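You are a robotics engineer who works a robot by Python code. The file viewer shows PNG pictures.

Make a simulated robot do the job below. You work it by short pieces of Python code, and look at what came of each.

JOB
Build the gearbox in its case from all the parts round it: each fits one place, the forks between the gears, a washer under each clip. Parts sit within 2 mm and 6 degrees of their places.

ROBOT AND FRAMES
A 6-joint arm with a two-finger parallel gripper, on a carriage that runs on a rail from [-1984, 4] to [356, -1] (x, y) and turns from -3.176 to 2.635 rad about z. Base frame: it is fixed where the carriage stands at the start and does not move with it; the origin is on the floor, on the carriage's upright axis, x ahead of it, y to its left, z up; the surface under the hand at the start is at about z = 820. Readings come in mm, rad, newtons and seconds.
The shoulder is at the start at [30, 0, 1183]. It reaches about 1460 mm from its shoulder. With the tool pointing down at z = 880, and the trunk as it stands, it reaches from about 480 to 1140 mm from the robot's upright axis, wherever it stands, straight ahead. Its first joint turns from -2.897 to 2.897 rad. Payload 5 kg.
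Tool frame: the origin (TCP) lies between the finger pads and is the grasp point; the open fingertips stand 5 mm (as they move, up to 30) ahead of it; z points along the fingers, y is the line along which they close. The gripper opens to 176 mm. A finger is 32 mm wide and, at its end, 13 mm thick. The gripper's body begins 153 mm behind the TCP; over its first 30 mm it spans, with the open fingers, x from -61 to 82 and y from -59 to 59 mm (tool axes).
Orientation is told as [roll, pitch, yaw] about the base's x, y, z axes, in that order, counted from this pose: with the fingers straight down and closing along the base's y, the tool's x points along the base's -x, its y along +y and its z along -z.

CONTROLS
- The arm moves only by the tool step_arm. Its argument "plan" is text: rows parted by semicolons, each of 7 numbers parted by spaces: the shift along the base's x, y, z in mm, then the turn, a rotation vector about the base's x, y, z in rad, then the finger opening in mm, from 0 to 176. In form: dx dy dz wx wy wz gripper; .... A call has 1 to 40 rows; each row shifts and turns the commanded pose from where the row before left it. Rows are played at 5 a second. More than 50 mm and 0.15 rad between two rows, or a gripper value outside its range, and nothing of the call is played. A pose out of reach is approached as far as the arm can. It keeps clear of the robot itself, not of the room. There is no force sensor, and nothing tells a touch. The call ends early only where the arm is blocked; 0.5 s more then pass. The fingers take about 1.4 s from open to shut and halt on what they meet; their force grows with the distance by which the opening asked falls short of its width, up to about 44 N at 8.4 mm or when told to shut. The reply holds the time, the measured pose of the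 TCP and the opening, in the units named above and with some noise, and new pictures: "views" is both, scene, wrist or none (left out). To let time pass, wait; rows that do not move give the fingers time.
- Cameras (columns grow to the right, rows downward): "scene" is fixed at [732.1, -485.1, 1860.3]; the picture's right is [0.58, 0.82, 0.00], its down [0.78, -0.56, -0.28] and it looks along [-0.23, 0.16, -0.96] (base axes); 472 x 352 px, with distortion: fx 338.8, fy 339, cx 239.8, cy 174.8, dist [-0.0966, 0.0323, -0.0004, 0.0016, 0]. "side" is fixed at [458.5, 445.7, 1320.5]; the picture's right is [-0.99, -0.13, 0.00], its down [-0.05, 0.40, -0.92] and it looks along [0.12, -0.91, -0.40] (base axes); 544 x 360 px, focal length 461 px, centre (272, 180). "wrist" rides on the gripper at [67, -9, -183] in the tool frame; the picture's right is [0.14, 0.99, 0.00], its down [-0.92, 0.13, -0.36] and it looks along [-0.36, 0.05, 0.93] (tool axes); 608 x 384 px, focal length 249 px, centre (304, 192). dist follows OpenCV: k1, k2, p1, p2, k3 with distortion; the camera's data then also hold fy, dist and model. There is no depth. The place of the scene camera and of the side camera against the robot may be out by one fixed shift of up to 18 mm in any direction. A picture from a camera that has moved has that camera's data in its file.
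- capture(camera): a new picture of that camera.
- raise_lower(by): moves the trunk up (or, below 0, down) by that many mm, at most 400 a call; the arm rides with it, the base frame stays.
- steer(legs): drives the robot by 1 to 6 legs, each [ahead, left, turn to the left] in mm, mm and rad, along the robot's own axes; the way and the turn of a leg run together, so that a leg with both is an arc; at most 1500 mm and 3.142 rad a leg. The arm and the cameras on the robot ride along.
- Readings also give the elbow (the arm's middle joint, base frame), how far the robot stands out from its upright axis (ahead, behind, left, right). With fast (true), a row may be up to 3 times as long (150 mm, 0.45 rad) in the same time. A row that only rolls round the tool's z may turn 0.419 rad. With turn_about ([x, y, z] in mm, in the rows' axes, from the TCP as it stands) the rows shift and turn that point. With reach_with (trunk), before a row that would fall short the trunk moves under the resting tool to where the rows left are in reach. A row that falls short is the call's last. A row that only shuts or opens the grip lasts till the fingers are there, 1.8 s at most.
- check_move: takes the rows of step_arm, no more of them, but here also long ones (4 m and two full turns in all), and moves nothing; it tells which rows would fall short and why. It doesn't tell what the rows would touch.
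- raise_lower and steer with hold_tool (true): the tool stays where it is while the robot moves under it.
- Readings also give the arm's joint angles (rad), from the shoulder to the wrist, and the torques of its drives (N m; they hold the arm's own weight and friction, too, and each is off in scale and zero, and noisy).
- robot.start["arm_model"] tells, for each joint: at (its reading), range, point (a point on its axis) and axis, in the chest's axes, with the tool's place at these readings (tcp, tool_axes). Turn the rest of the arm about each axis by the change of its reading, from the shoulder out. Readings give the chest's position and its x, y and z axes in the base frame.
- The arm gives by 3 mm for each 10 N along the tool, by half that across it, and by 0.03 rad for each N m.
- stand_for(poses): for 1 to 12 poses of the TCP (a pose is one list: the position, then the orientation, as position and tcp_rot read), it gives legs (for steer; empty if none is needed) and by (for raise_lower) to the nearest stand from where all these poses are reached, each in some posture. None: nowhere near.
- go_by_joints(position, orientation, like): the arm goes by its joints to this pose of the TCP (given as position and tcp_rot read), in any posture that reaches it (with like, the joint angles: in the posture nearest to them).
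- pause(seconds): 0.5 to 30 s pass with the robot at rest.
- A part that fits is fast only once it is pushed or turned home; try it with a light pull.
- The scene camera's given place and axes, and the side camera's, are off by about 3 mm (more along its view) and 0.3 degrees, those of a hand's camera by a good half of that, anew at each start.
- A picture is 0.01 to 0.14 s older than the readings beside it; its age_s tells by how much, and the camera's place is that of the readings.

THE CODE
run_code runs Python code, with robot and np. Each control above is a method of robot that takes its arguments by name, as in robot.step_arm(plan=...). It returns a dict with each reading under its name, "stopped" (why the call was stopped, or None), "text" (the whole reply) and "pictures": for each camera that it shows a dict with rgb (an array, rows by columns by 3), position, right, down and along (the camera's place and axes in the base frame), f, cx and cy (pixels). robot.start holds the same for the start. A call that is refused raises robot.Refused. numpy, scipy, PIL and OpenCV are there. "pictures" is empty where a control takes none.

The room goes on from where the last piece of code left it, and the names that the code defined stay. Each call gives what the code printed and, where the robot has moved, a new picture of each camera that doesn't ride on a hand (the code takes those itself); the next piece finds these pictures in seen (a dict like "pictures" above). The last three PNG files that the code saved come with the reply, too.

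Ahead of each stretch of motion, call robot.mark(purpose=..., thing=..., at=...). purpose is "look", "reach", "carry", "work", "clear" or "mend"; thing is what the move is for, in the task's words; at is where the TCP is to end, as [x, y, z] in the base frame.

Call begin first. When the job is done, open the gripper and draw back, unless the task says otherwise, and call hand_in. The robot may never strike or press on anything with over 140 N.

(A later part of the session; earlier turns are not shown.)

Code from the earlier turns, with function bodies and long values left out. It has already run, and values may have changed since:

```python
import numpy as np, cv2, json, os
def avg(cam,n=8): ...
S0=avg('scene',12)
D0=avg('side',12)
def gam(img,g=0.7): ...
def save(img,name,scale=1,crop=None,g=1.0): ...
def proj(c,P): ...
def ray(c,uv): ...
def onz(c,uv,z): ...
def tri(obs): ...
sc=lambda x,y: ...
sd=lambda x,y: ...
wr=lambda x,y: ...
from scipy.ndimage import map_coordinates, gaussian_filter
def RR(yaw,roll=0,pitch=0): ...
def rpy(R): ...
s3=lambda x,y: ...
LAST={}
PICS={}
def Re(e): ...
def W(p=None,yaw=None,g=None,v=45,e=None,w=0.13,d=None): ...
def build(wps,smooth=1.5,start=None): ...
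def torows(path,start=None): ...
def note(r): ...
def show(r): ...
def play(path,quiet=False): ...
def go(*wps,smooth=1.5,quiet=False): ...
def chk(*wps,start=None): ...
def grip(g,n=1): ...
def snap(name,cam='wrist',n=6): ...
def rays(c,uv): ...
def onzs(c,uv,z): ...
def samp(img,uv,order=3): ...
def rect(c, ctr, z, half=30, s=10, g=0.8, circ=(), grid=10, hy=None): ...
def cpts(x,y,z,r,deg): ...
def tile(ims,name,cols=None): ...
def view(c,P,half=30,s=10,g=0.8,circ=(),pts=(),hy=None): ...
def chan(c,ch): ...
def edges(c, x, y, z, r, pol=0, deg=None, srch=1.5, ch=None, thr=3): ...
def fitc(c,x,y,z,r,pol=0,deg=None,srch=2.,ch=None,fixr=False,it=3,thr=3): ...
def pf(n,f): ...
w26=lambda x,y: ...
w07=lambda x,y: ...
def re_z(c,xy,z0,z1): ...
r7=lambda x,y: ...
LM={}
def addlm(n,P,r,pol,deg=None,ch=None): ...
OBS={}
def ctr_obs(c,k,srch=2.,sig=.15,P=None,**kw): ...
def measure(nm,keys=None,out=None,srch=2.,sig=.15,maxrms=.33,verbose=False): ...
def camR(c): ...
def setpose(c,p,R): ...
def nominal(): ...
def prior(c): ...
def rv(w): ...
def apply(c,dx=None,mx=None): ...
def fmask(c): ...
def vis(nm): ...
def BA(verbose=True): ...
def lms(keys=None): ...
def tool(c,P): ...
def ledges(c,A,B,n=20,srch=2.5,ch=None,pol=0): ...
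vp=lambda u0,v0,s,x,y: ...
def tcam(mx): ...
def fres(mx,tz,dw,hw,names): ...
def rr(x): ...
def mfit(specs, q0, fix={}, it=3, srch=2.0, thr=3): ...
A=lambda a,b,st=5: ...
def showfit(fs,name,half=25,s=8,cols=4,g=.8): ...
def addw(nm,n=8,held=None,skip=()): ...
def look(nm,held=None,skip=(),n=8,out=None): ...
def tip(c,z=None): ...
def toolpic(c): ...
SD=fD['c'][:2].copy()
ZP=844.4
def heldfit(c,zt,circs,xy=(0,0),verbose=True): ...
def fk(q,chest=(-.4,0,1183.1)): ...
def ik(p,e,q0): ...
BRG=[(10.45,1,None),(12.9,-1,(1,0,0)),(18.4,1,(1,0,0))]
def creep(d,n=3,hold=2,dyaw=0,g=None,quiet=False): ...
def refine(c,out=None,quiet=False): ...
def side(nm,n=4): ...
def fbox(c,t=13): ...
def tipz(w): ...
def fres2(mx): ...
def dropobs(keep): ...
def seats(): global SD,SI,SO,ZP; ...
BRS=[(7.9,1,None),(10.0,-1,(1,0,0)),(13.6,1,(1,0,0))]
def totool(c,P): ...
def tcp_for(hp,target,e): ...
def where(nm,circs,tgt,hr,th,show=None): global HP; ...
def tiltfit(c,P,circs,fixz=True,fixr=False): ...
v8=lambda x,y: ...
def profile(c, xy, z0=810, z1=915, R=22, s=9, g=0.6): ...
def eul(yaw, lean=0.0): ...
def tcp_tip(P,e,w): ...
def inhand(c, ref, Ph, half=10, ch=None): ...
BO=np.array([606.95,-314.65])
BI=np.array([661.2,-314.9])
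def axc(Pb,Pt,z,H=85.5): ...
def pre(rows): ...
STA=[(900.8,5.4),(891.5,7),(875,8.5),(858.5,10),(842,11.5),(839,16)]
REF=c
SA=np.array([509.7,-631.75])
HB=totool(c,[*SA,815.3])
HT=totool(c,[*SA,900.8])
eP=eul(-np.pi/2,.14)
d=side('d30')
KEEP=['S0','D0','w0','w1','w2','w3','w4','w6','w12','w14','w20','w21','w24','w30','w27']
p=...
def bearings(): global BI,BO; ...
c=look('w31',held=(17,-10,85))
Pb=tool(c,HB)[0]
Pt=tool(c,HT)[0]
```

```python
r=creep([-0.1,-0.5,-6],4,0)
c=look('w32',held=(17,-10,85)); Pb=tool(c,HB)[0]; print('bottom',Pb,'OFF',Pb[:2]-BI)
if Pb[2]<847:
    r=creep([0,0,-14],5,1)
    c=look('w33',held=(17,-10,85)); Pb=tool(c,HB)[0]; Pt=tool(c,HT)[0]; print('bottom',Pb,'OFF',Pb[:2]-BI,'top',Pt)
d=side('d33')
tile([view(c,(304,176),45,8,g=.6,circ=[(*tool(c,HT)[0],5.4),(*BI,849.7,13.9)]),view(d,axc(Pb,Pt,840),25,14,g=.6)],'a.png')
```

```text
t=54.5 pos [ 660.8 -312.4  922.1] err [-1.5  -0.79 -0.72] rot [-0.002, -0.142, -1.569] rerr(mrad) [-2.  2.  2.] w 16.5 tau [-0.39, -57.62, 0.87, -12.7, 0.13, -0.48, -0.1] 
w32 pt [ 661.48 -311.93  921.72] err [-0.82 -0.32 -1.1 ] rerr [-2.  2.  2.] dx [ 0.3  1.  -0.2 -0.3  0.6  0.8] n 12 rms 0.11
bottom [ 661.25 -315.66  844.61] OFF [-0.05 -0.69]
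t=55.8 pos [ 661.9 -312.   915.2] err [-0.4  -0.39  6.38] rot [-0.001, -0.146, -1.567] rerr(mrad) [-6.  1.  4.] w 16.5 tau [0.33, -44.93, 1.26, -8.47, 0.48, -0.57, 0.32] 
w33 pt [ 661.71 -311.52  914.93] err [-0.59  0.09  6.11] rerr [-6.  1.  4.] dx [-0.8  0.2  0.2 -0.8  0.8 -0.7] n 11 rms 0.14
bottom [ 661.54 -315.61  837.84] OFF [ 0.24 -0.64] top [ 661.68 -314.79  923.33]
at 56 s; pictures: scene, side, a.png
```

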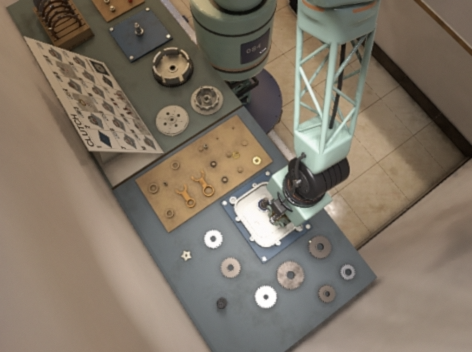

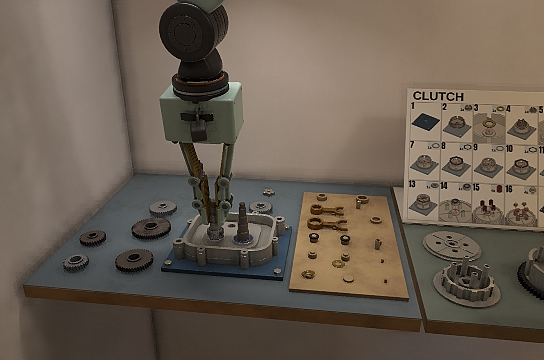

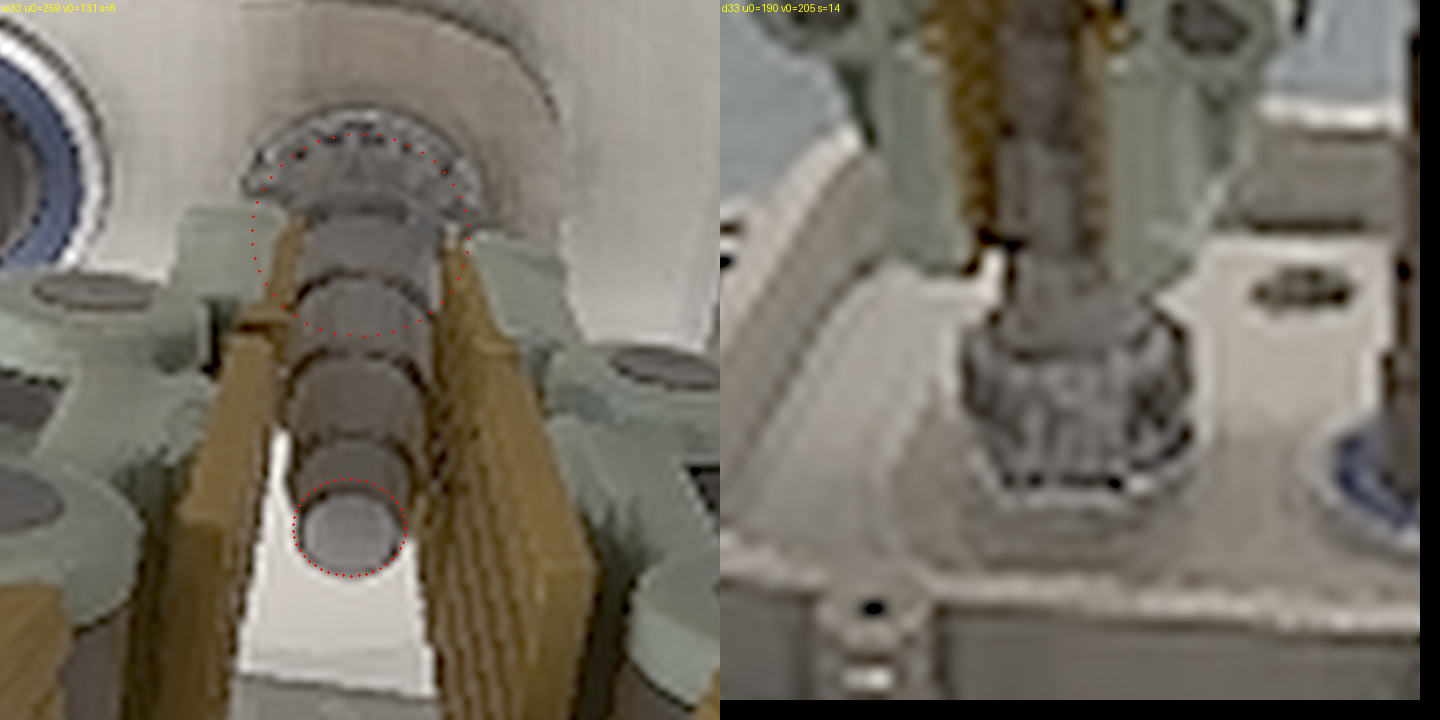

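```python
SDr=np.array([764.8,-576.0]); eS=eul(-np.pi/2,.14); pG=tcp_tip([*SDr,874],eS,19)+[0.8,0,0.6]
robot.mark(purpose='clear',thing='grey input shaft',at=[662,-350,930])
P1,st=pre([([-.3,0,3],5),([-.3,0,6.2],5),([-.3,0,6.2],5),([-.3,0,6.2],31)])
play(np.r_[P1,build([W(d=[0,-36,12],g=32,v=18)],.8,st)],True)
robot.mark(purpose='reach',thing='shift drum',at=list(np.round(pG,1)))
r=go(W(pG+[-12,80,26],g=52,v=48),W(pG+[0,36,14],v=28),W(pG,g=44,v=12),W(pG),W(pG))
c=look('w34',n=12); print('tip',tip(c)); d=side('d34')
STD=[(900.8,3),(891.5,9.5),(870.5,12.5),(837.5,15)]
tile([view(c,[*SDr,865],45,10,g=.5,circ=[(*SDr,z,r) for z,r in STD]),view(d,[*SDr,870],45,10,g=.55,pts=[fbox(c)])],'a.png')
save(c['rgbf'],'b.png',2.4,(0,0,608,330),0.8)
```

```text
t=61.1 pos [ 765.8 -572.2  905.5] err [ 0.2  -0.66 -0.75] rot [-0.001, -0.139, -1.575] rerr(mrad) [ 1.  1. -4.] w 44.7 tau [-1.1, -71.26, 2.36, -16.94, 0.06, -0.37, 0.01] 
w34 pt [ 765.55 -572.58  904.62] err [-0.05 -1.04 -1.63] rerr [ 1.  1. -3.] dx [-0.1 -0.2 -0.1  0.1 -0.6  1.2] n 3 rms 0.07
tip [ 765.5  -577.19  871.6 ]
at 61 s; pictures: scene, side, a.png, b.png
```

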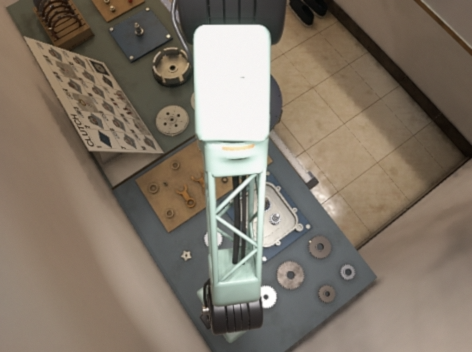

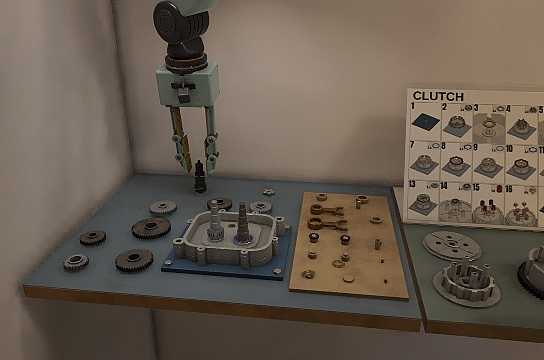

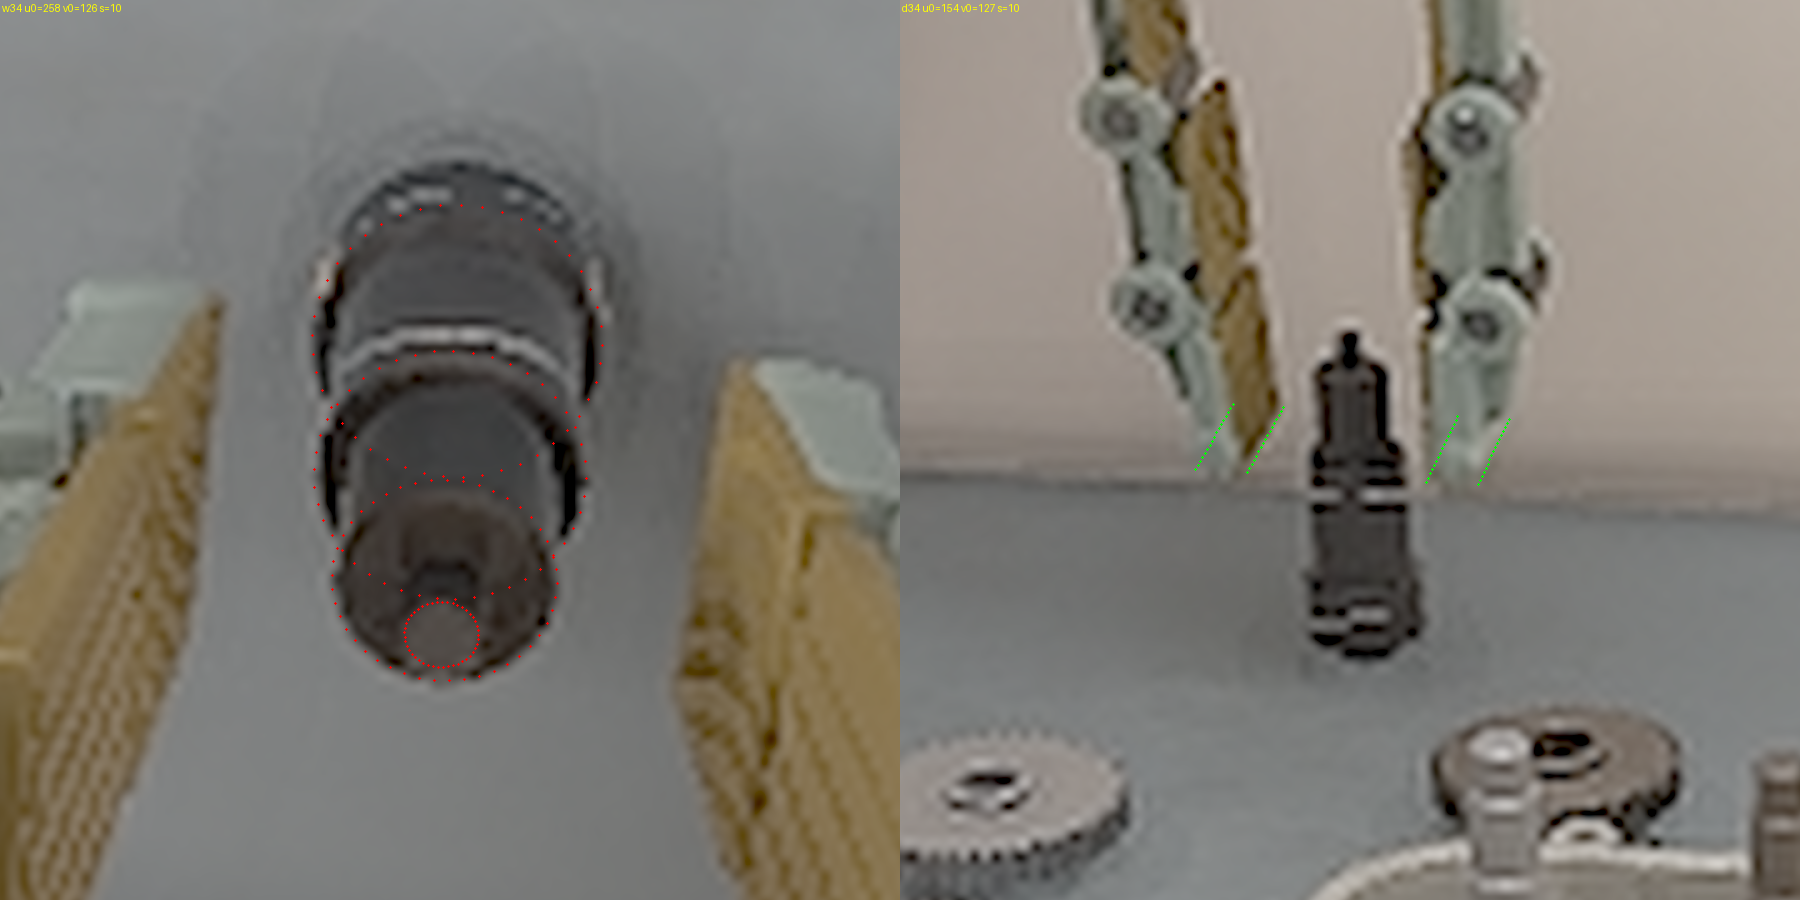

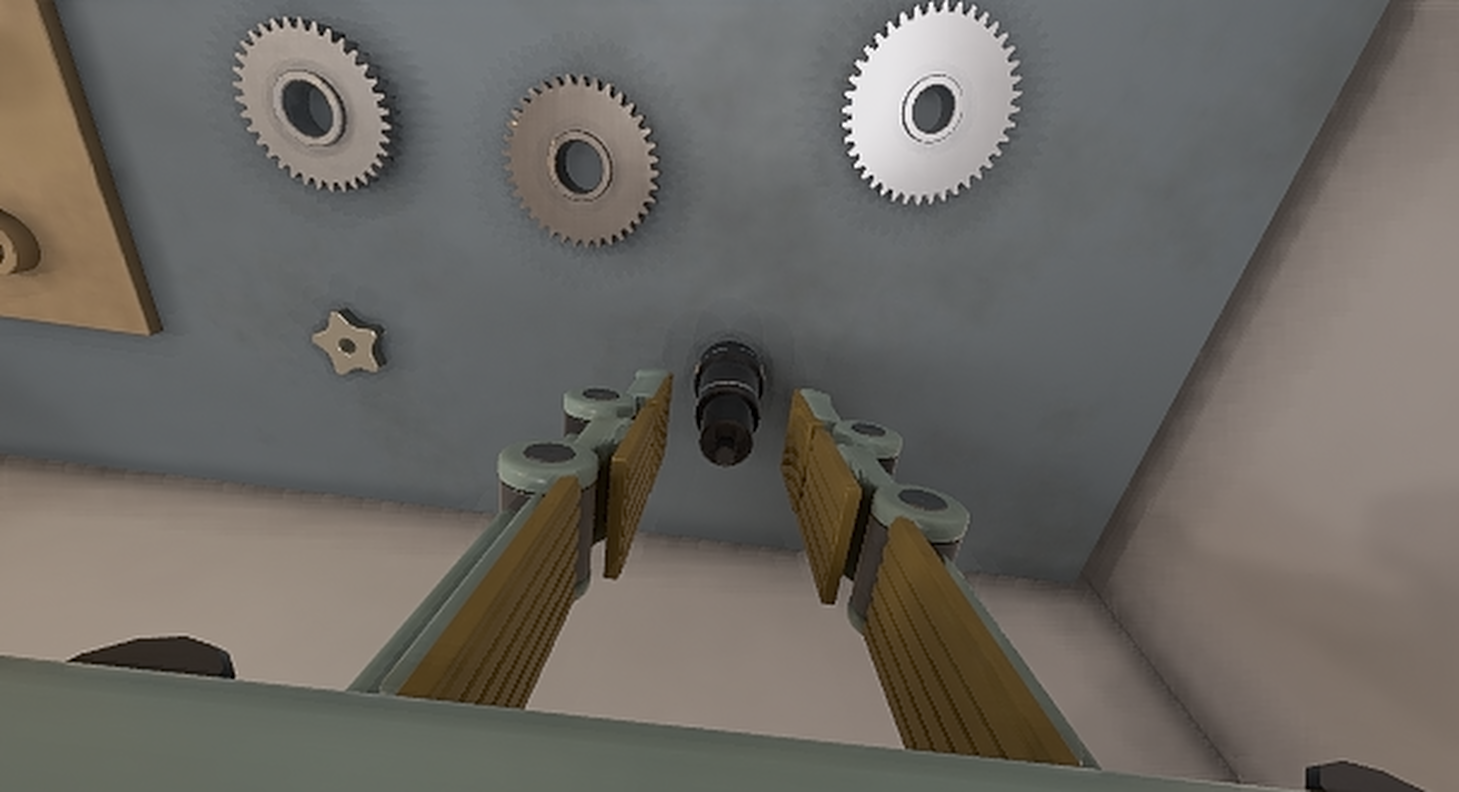

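```python
print(LAST['elbow'])
P1,st=pre([([-.4,0,.5],34),([-.6,0,.8],25),([-.6,0,.8],25),([-.6,0,.8],7)])
play(P1)
c=look('w35',n=12); print('tip',tip(c)); REF=c
SDr=np.array([764.6,-576.2])
for cc in (PICS['w34'],c):
    pf('step top',fitc(cc,*SDr,891.3,9.3,1,deg=A(215,325),srch=1.5,fixr=True)); pf('foot',fitc(cc,*SDr,823,15,1,deg=A(30,150),srch=2,fixr=True))
tile([view(PICS['w34'],(304,172),45,9,g=.5,circ=[(*SDr,823,15)]),view(c,(304,172),45,9,g=.5,circ=[(*SDr,z,r) for z,r in STD])],'a.png')
```

```text
[475.9, -316.5, 1537.3]
t=63.3 pos [ 765.4 -572.5  905.9] err [ 0.4  -0.96 -1.15] rot [-0.001, -0.139, -1.575] rerr(mrad) [ 1.  1. -4.] w 18.5 tau [0.54, -71.29, 1.84, -15.86, 0.2, -0.51, -0.14] 
w35 pt [ 765.   -572.37  906.04] err [ 0.   -0.84 -1.02] rerr [ 1.  1. -3.] dx [-0.7 -0.2  0.2 -0.1  0.7  0.5] n 3 rms 0.05
tip [ 764.97 -576.8   874.43]
step top [ 764.83 -576.44  891.3     9.3 ] d=18.60 rms 0.18 23
foot [ 764.75 -576.03  823.     15.  ] d=30.00 rms 0.33 25
step top [ 764.93 -576.61  891.3     9.3 ] d=18.60 rms 0.17 23
foot [ 764.78 -576.01  823.     15.  ] d=30.00 rms 0.35 24
at 63 s; pictures: scene, side, a.png
```

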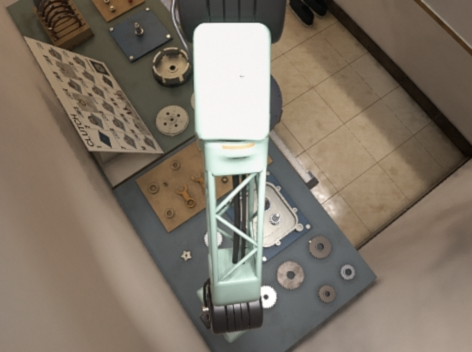

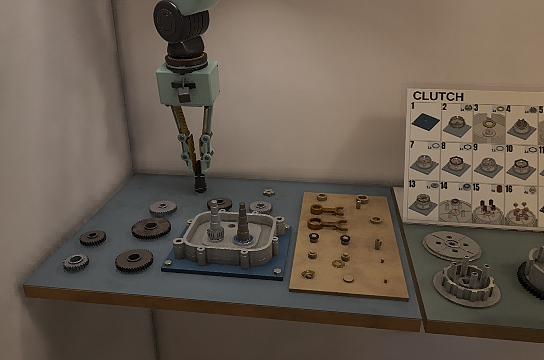

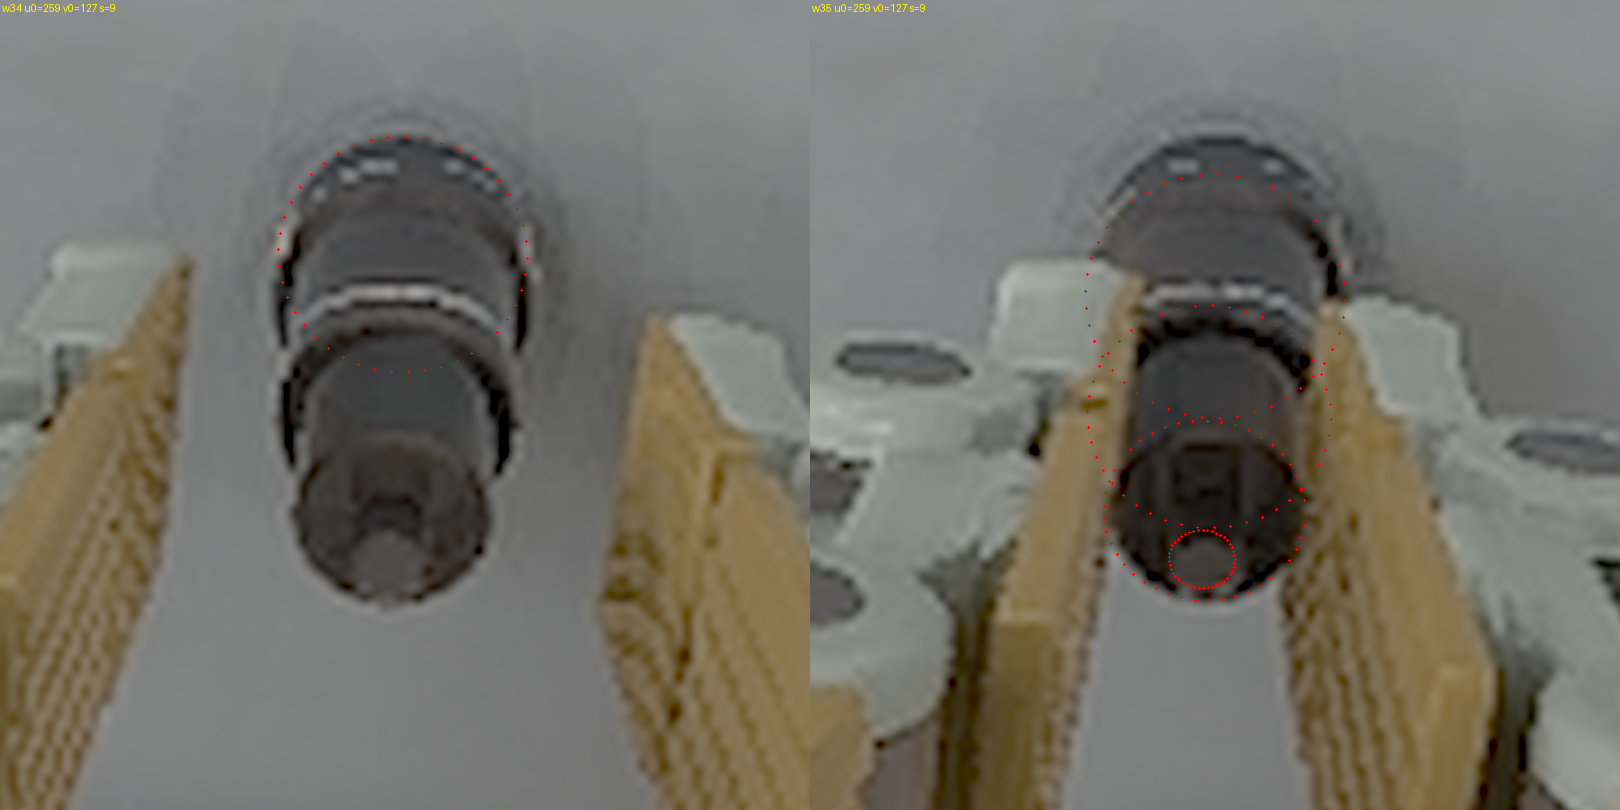

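```python
SDr=np.array([764.85,-576.45])
HB=totool(c,[*SDr,815.3]); HT=totool(c,[*SDr,891.3]); HB[1]=-.1; HT[1]=-.08; print(HB,HT)
eP=eul(-np.pi/2,.14); p=tcp_for(HB,[*SD,ZP+4.5],eP)+[0.4,0,0]
robot.mark(purpose='carry',thing='shift drum',at=list(np.round(p-[0,0,11],1)))
r=go(W(d=[0,3,25],v=20),W(d=[-25,45,38],v=35),W(p+[16,-30,30],v=45),W(p+[0,0,24],v=22),W(p,v=8),W(p))
c=look('w36',held=(17,-10,95)); Pb=tool(c,HB)[0]; Pt=tool(c,HT)[0]; print('bottom',Pb,'OFF',Pb[:2]-SD,'top off',Pt[:2]-SD)
d=side('d36')
pf('step top',fitc(c,*Pt,9.3,1,deg=A(215,325),srch=1.5,fixr=True)); q=Pb+(Pt-Pb)*7.7/76; pf('foot',fitc(c,*q,15,1,deg=A(30,150),srch=2,fixr=True)); print(Pt,q)
tile([view(REF,(304,172),45,7,g=.6),view(c,(304,172),45,7,g=.6),view(d,Pb,25,12,g=.6,circ=[(*Pb,8),(*SD,ZP,8.25)])],'a.png')
```

```text
[ 8.56 -0.1  90.43] [-1.99 -0.08 15.16]
t=66.3 pos [ 641.9 -362.3  938.2] err [ 0.39  0.38 -1.38] rot [-0.004, -0.14, -1.573] rerr(mrad) [ 0.  4. -3.] w 18.5 tau [-0.75, -57.05, 0.09, -12.03, 0.21, -0.37, 0.02] 
w36 pt [ 641.26 -362.41  937.65] err [-0.26  0.27 -1.93] rerr [-1.  2. -3.] dx [-0.5  0.7 -0.6 -0.8 -1.3 -0.2] n 12 rms 0.09
bottom [ 641.   -366.6   846.92] OFF [-0.02  0.23] top off [0.13 0.32]
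step top [ 641.14 -366.74  922.92    9.3 ] d=18.60 rms 0.15 23
foot [ 641.17 -366.07  854.62   15.  ] d=30.00 rms 0.23 25
[ 641.14 -366.5   922.92] [ 641.01 -366.59  854.62]
at 66 s; pictures: scene, side, a.png
```

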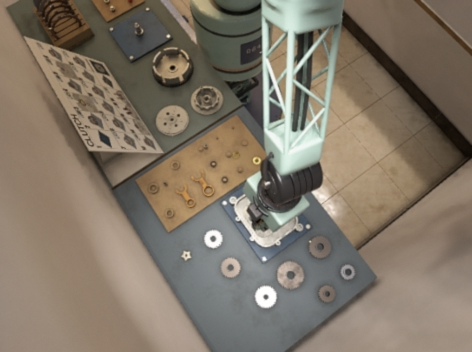

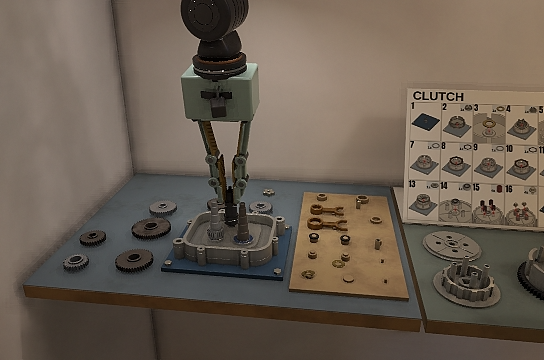

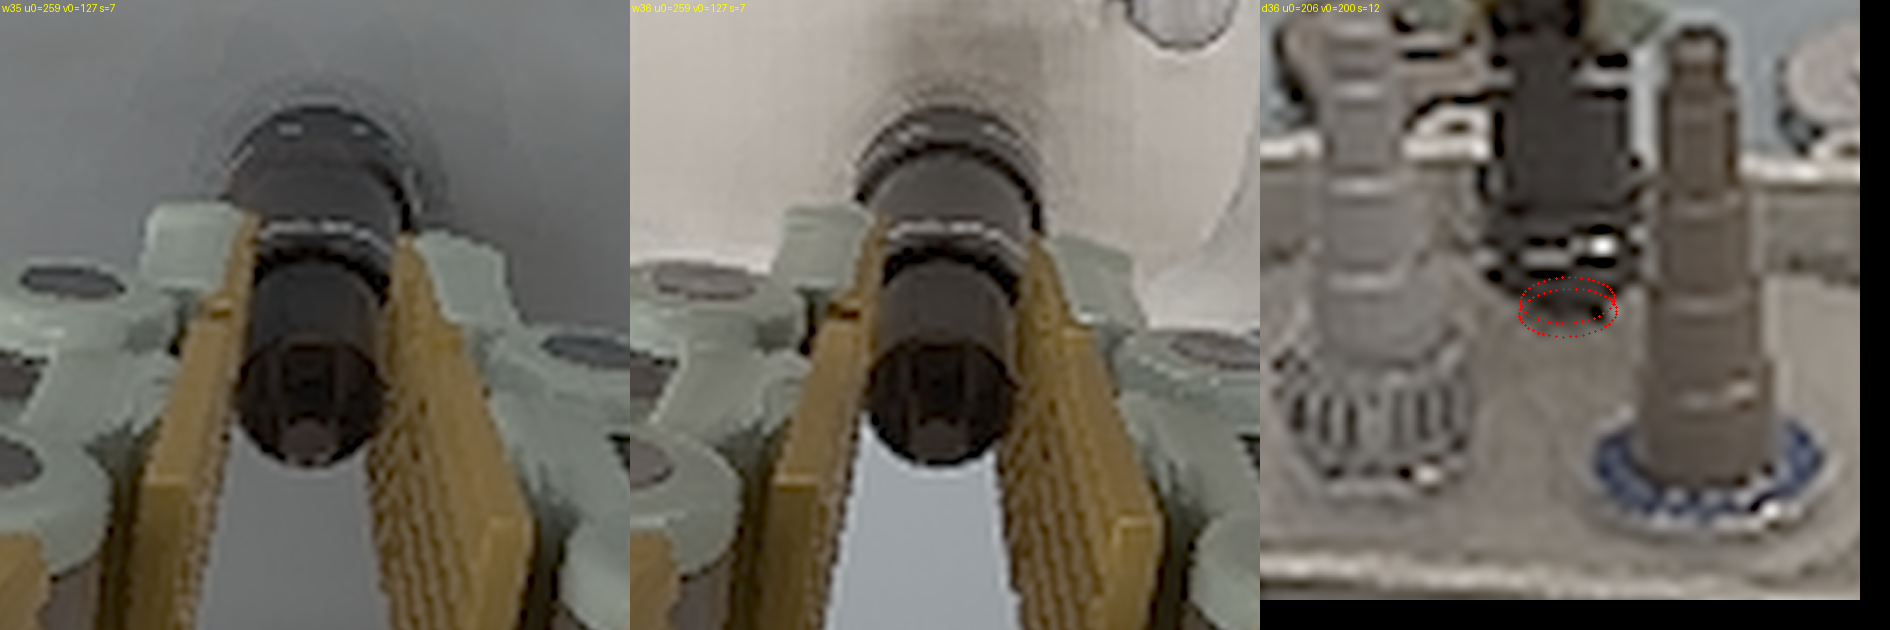

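```python
r=creep([0,0,-8],4,0)
c=look('w37',held=(17,-10,95)); Pb=tool(c,HB)[0]; print('bottom',Pb,'OFF',Pb[:2]-SD)
if Pb[2]<842.3:
    r=creep([0,0,-9],4,1)
    c=look('w38',held=(17,-10,95)); Pb=tool(c,HB)[0]; Pt=tool(c,HT)[0]; print('bottom',Pb,'OFF',Pb[:2]-SD,'top',Pt)
d=side('d38')
tile([view(c,(304,172),45,8,g=.6),view(d,Pb,25,14,g=.6)],'a.png')
```

```text
t=67.4 pos [ 641.6 -363.3  928.4] err [ 0.09 -0.62 -3.18] rot [-0.003, -0.141, -1.575] rerr(mrad) [-1.  3. -5.] w 18.5 tau [0.49, -58.1, 0.57, -11.85, 0.2, -0.47, -0.16] 
w37 pt [ 640.99 -363.54  929.46] err [-0.52 -0.86 -2.13] rerr [-0.  1. -3.] dx [-0.7  0.5  0.4  0.4 -1.1  1.2] n 12 rms 0.13
bottom [ 640.76 -367.69  838.72] OFF [-0.25 -0.87]
t=68.4 pos [ 641.2 -362.6  929.1] err [-0.31  0.08  6.52] rot [-0.001, -0.143, -1.575] rerr(mrad) [-3.  1. -4.] w 18.5 tau [1.43, -46.23, 2.93, -9.02, 0.29, -0.61, -0.14] 
w38 pt [ 640.81 -362.99  928.24] err [-0.71 -0.31  5.65] rerr [-4. -1. -3.] dx [-1.   0.5 -0.3 -1.7 -0.8  0.5] n 12 rms 0.08
bottom [ 640.76 -367.48  837.52] OFF [-0.25 -0.66] top [ 640.72 -367.13  913.52]
at 68 s; pictures: scene, side, a.png
```

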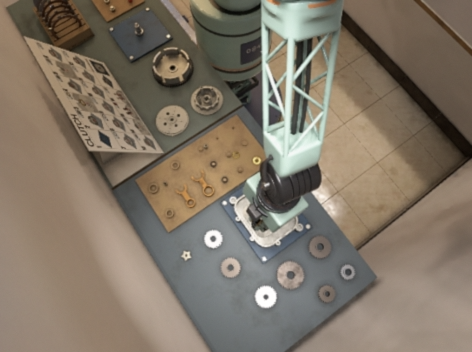

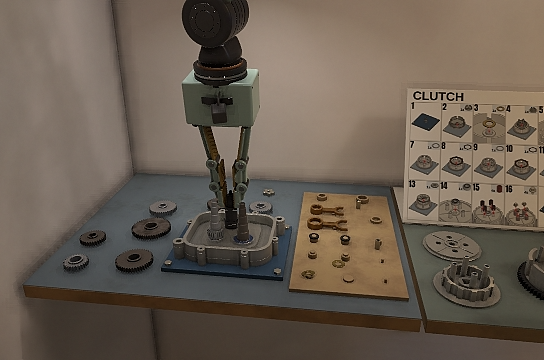

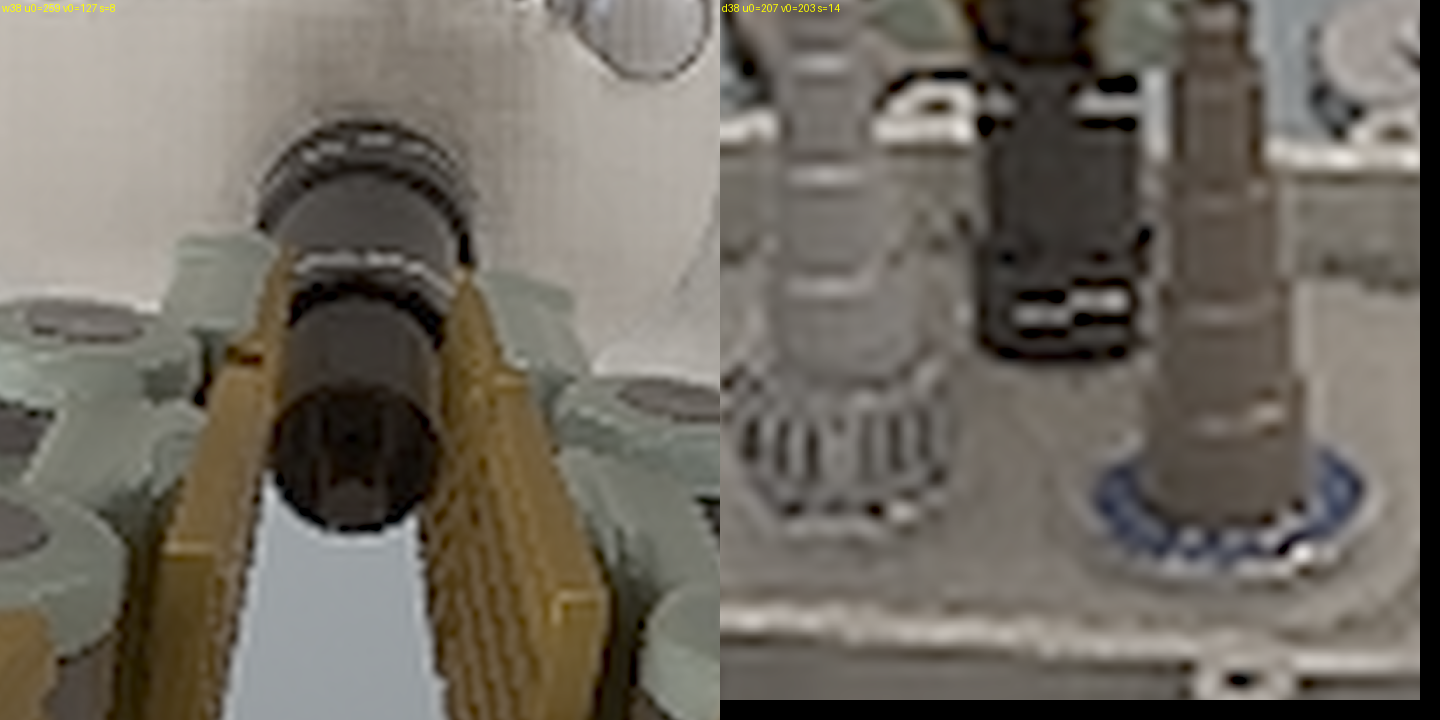

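```python
G1=tri([(S0,sc(903,875)),(D0,sd(443,343))])[0]; print(G1)
robot.mark(purpose='clear',thing='shift drum',at=[641,-362,965])
P1,st=pre([([0,0.2,3],7),([0,0.3,5.8],7),([0,0.3,5.8],7),([0,0.3,5.8],34)])
play(np.r_[P1,build([W(d=[0,2,36],g=40,v=22)],.8,st)],True)
robot.mark(purpose='reach',thing='biggest brown gear',at=[G1[0],G1[1],855])
YG=-.47
r=go(W([715,-366,966],e=eul(-1.15,.06),g=70,v=40),W([G1[0],G1[1],905],e=eul(YG),g=104,v=40))
c=look('w39',n=14); print('tip',tip(c))
save(c['rgbf'],'a.png',2.6,(0,0,608,330),0.8)
rect(c,G1,828,50,12).save('b.png')
```

```text
[ 816.   -371.25  829.61]
t=73.5 pos [ 816.2 -370.4  904.5] err [ 0.2   0.85 -0.5 ] rot [-0.001, 0.0, -0.468] rerr(mrad) [-1.  0.  2.] w 104.3 tau [-1.12, -67.21, 1.34, -16.01, 0.49, -0.18, -0.06] 
w39 pt [ 815.28 -371.32  903.98] err [-0.73 -0.06 -1.02] rerr [-0.  1. -1.] dx [-0.5 -0.7 -0.2  1.1  0.9 -0.6] n 6 rms 0.10
tip [ 815.24 -371.33  874.61]
at 73 s; pictures: scene, side, a.png, b.png
```

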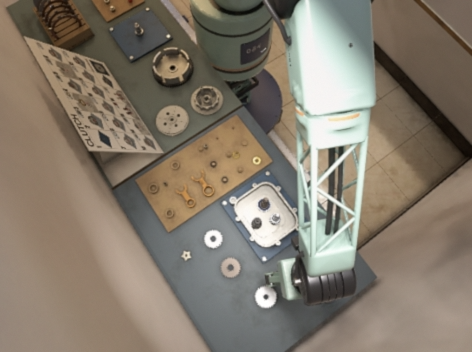

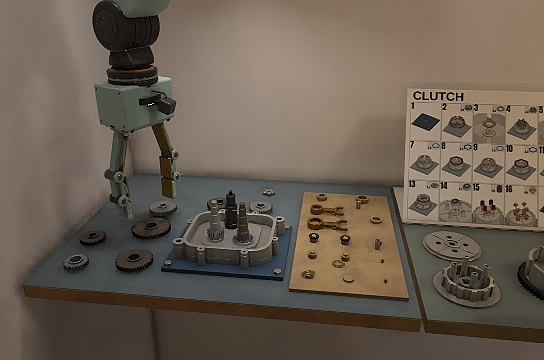

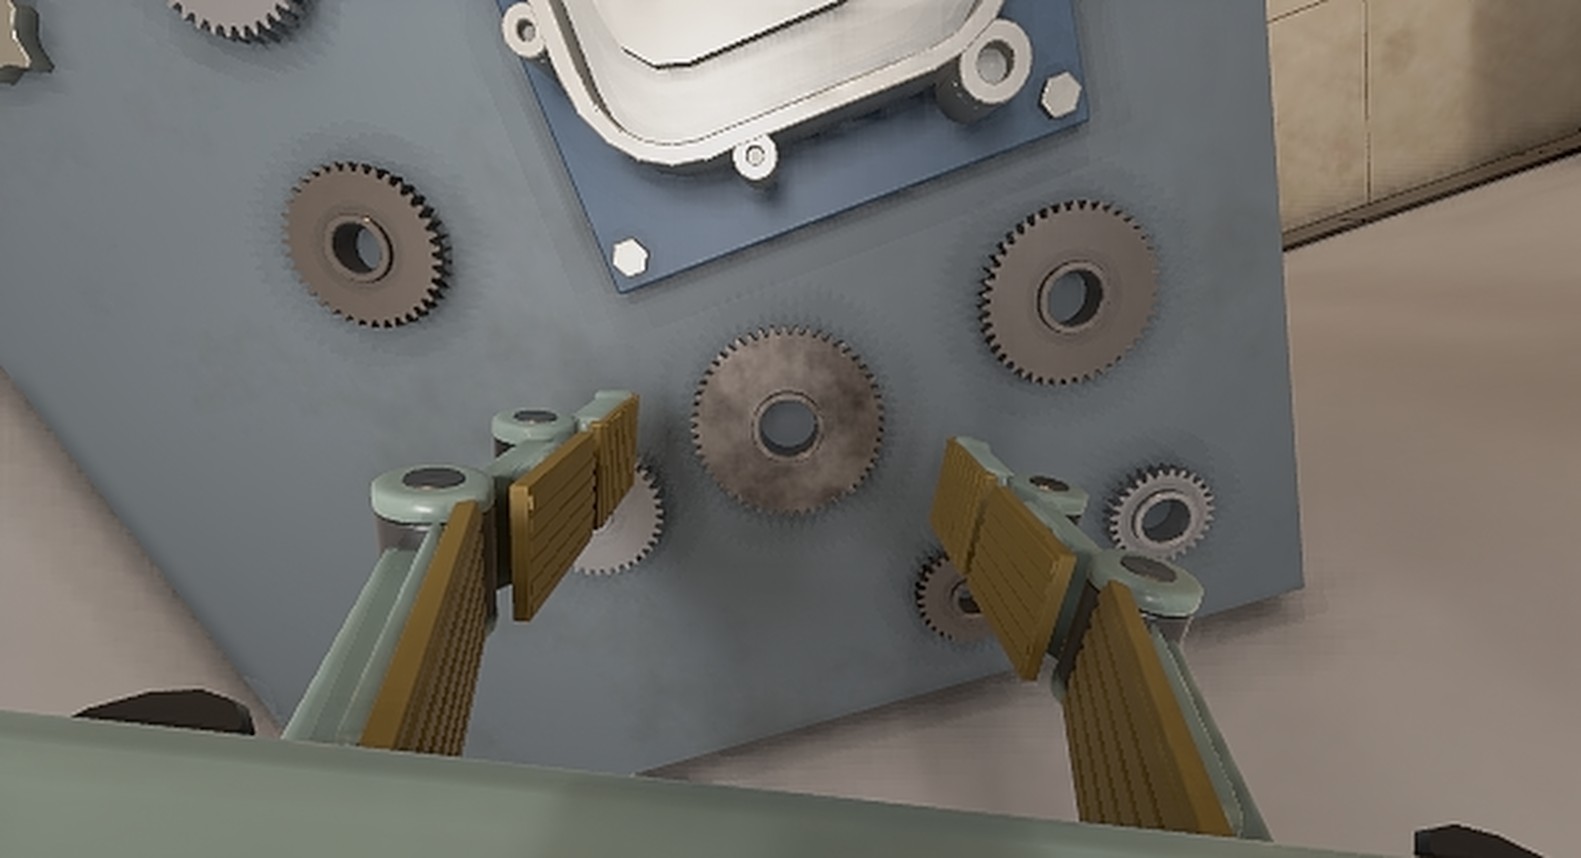

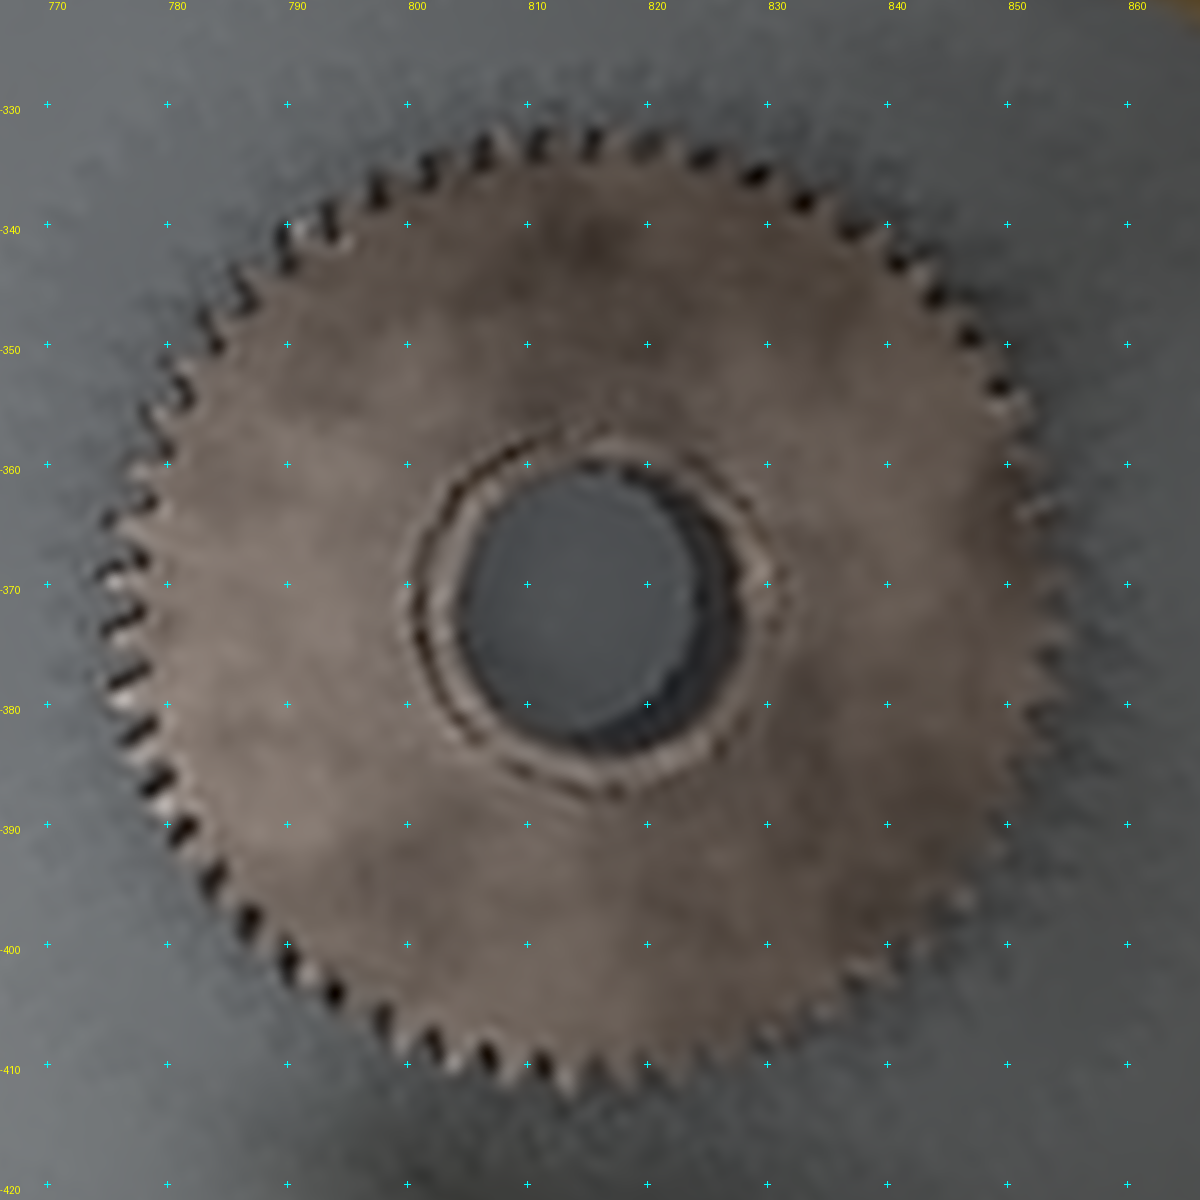

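```python
c=PICS['w39']
addlm('g1',onz(c,w26(789,426),831.3),11.9,1); addlm('g3',onz(c,w26(1166,517),831.3),10.4,1); addlm('g5',onz(PICS['w34'],np.array([(933+.5)/2.4-.5,(108+.5)/2.4-.5]),831.3),7.4,1)
for nm in ('w34','w39','w36','w38','w30','w24'): print(nm,measure(nm,vis(nm),srch=2.,maxrms=.4))
KEEP+=['w34','w36','w39']; dropobs(KEEP); BA(False); lms(['g1','g2','g3','g5','g6','g7','star','w1','w2','clip1','clip2'])
def polar(c,C,rs,deg,ch=None,n=None):
    a=np.radians(deg); P=np.stack([C[0]+np.outer(rs,np.cos(a)),C[1]+np.outer(rs,np.sin(a)),np.full((len(rs),len(a)),C[2])],-1)
    return samp(chan(c,ch),proj(c,P.reshape(-1,3)).reshape(len(rs),len(a),2),1)
def teeth(c,C,rp,deg=None,Ns=None):
    deg=np.arange(0,360,.25) if deg is None else deg
    I=np.log(polar(c,C,rp+np.array([-.6,0,.6]),deg).mean(0)+10); I=I-gaussian_filter(I,2*360/(rp/.75)/(deg[1]-deg[0])/2,mode='nearest')
    Ns=Ns if Ns is not None else np.arange(14,64); F=np.array([(I*np.exp(-1j*N*np.radians(deg))).mean() for N in Ns]); k=np.abs(F).argmax()
    return int(Ns[k]),float(np.degrees(-np.angle(F[k]))/Ns[k]%(360/Ns[k])),float(np.abs(F[k]))
for k,nm,r0 in (('g1','w39',39),('g2','w39',34),('g3','w39',20),('g5','w34',31),('g6','w34',27),('g6','w39',27),('g7','w34',25),('g7','w21',25)):
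    P=LM[k]['P']; best=max([(teeth(PICS[nm],[*P[:2],z],r),z,r) for z in np.arange(826,832,.5) for r in np.arange(r0-3,r0+3,.25)],key=lambda t:t[0][2]); print(k,nm,best)
```

```text
w34 ['g7', 'star', 'g6', 'g5']
w39 ['bossR', 'b3', 'bolt2', 'bolt4', 'g6', 'g2', 'g1']
w36 ['bossL', 'bossR', 'b1', 'b2', 'b3', 'b6', 'bolt2', 'clip1', 'w2', 'forkB', 'g2', 'sp3', 'g1']
w38 ['bossL', 'bossR', 'b1', 'b2', 'b3', 'b6', 'bolt2', 'clip1', 'w2', 'forkB', 'g2', 'sp3', 'g1']
w30 ['bossR', 'b1', 'b2', 'b4', 'b6', 'bolt1', 'bolt2', 'clip1', 'w2', 'forkB', 'g2', 'sp3', 'g1', 'g3']
w24 ['bossR', 'b1', 'b2', 'b3', 'b6', 'bolt1', 'bolt2', 'clip1', 'clip2', 'w2', 'g2', 'sp3', 'g1']
BA chi2/n 0.42 mount [ 0.86  0.65 -1.97 -2.61  1.55  1.23] sd [0.17 0.15 0.14 0.58 0.66 0.54]
g1 [ 815.68 -371.62  830.48] [0.31 0.23 0.51] [24.5, 24.2, 24.0, 23.9]
g2 [ 803.04 -251.41  830.78] [0.33 0.22 0.51] [21.2, 21.4, 21.3, 21.2]
g3 [ 907.19 -230.43  831.3 ] [5.68 0.38 6.  ] [20.7]
g5 [ 823.21 -464.79  831.3 ] [1.63 0.47 6.  ] [15.3]
g6 [ 698.16 -500.3   831.22] [0.2  0.2  0.29] [17.4, 17.5, 17.5, 17.8, 17.8, 18.5, 18.0]
g7 [ 600.58 -494.44  831.28] [0.15 0.16 0.27] [17.7, 17.8, 16.4, 17.8, 17.7, 17.8, 18.0, 18.1]
star [ 594.33 -586.8   823.63] [0.17 0.21 0.31] [7.1, 5.7, 7.2, 7.1, 7.1, 7.5, 7.2]
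w1 [ 477.83 -245.47  827.95] [0.17 0.21 0.5 ] [23.9, 23.9, 24.0, 23.4]
w2 [ 424.01 -287.76  825.25] [0.18 0.16 0.32] [21.9, 22.8, 22.2, 22.2, 22.7]
clip1 [ 472.77 -364.34  834.92] [0.18 0.18 0.39] [21.0, 20.5, 21.3, 20.4, 21.3, 21.4, 21.1]
clip2 [ 410.76 -364.06  835.36] [0.23 0.23 0.53] [20.6, 20.2, 21.5]
g1 w39 ((52, 3.959206725204945, 0.12820816685092043), np.float64(828.5), np.float64(38.5))
g2 w39 ((44, 3.8864958127129285, 0.21287608678106362), np.float64(827.5), np.float64(32.75))
g3 w39 ((28, 7.286082036757948, 0.1675297242336977), np.float64(828.5), np.float64(20.75))
g5 w34 ((40, 7.653618046468962, 0.33780222415056793), np.float64(828.0), np.float64(29.75))
g6 w34 ((37, 2.9375964093759226, 0.21796318389906794), np.float64(828.0), np.float64(27.5))
g6 w39 ((36, 0.7502693153818979, 0.2530376195105565), np.float64(827.0), np.float64(27.75))
g7 w34 ((35, 5.990238879440022, 0.3161147967237417), np.float64(828.0), np.float64(25.75))
g7 w21 ((35, 5.973879716627348, 0.27710662214027193), np.float64(828.0), np.float64(26.0))
at 73 s; pictures: none, as the robot has not moved
```

```python
c1=PICS['w1']; d=side('d39',6)
def front(c,xy,r,zs):
    v=np.r_[c['position'][:2]-np.array(xy),0]; v/=np.linalg.norm(v); a0=np.degrees(np.arctan2(v[1],v[0]))
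    return np.array([samp(chan(c,None),proj(c,cpts(*xy,z,r,a0+np.arange(-35,36,5))),1).mean() for z in zs])
for r,z0 in ((7,891.5),(8.5,875),(10,858.5),(11.5,842),(13.3,827)):
    zs=np.arange(z0-4,z0+5,.1); o=[]
    for cc in (c1,PICS['w22'],PICS['w21']):
        I=front(cc,[401.3,-625.5],r-.5,zs); o.append(zs[I.argmax()])
    zs2=zs+22.7; I=front(PICS['d27'],BO,r-.7,zs2); print(r,np.array(o),'in case',zs2[I.argmax()].round(1))
tile([profile(d,BO,835,930),profile(d,BI,835,930),profile(d,SD,835,930),profile(D0,LM['g1']['P'][:2],790,885,R=22)],'a.png')
# pinion phase from the pictures while it was held
for nm,z in (('w27',839),('w28',839),('w29',839)):
    cc=PICS[nm]; print(nm,[ (zz,teeth(cc,[*SA,zz],14.8,A(36,144,.25),np.array([20]))[1:]) for zz in (838,840,842)])
cc=PICS['w33']; print([(zz,teeth(cc,[*BI,zz],14.8,A(36,144,.25),np.array([20]))[1:]) for zz in (860,862,864)])
tile([rect(PICS['w27'],SA,840,25,16,g=.6),rect(PICS['w33'],BI,862.5,25,16,g=.8)],'b.png')
```

```text
7 [892.2 891.4 893.1] in case 914.9
8.5 [876.3 875.2 876.1] in case 898.9
10 [859.9 859.1 860.8] in case 882.7
11.5 [844.1 843.3 844.6] in case 866.4
13.3 [829.6 823.  830.4] in case 845.7
w27 [(838, (9.90288443649609, 0.12424385177151528)), (840, (10.38263648300148, 0.1836431652892621)), (842, (10.58941808539779, 0.16708767799144153))]
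w28 [(838, (10.71167950894026, 0.1391959444251065)), (840, (11.140204938764876, 0.1561101974053195)), (842, (11.580270364159869, 0.10843316342398047))]
w29 [(838, (12.102851893139636, 0.1418118930889402)), (840, (12.384087853440855, 0.15957398409705115)), (842, (13.12267891867267, 0.11786899245150098))]
[(860, (14.354729670853104, 0.02343082060139685)), (862, (0.6351758778706318, 0.03163681521704885)), (864, (1.9161959436318625, 0.052024012350002306))]
at 73 s; pictures: a.png, b.png
```

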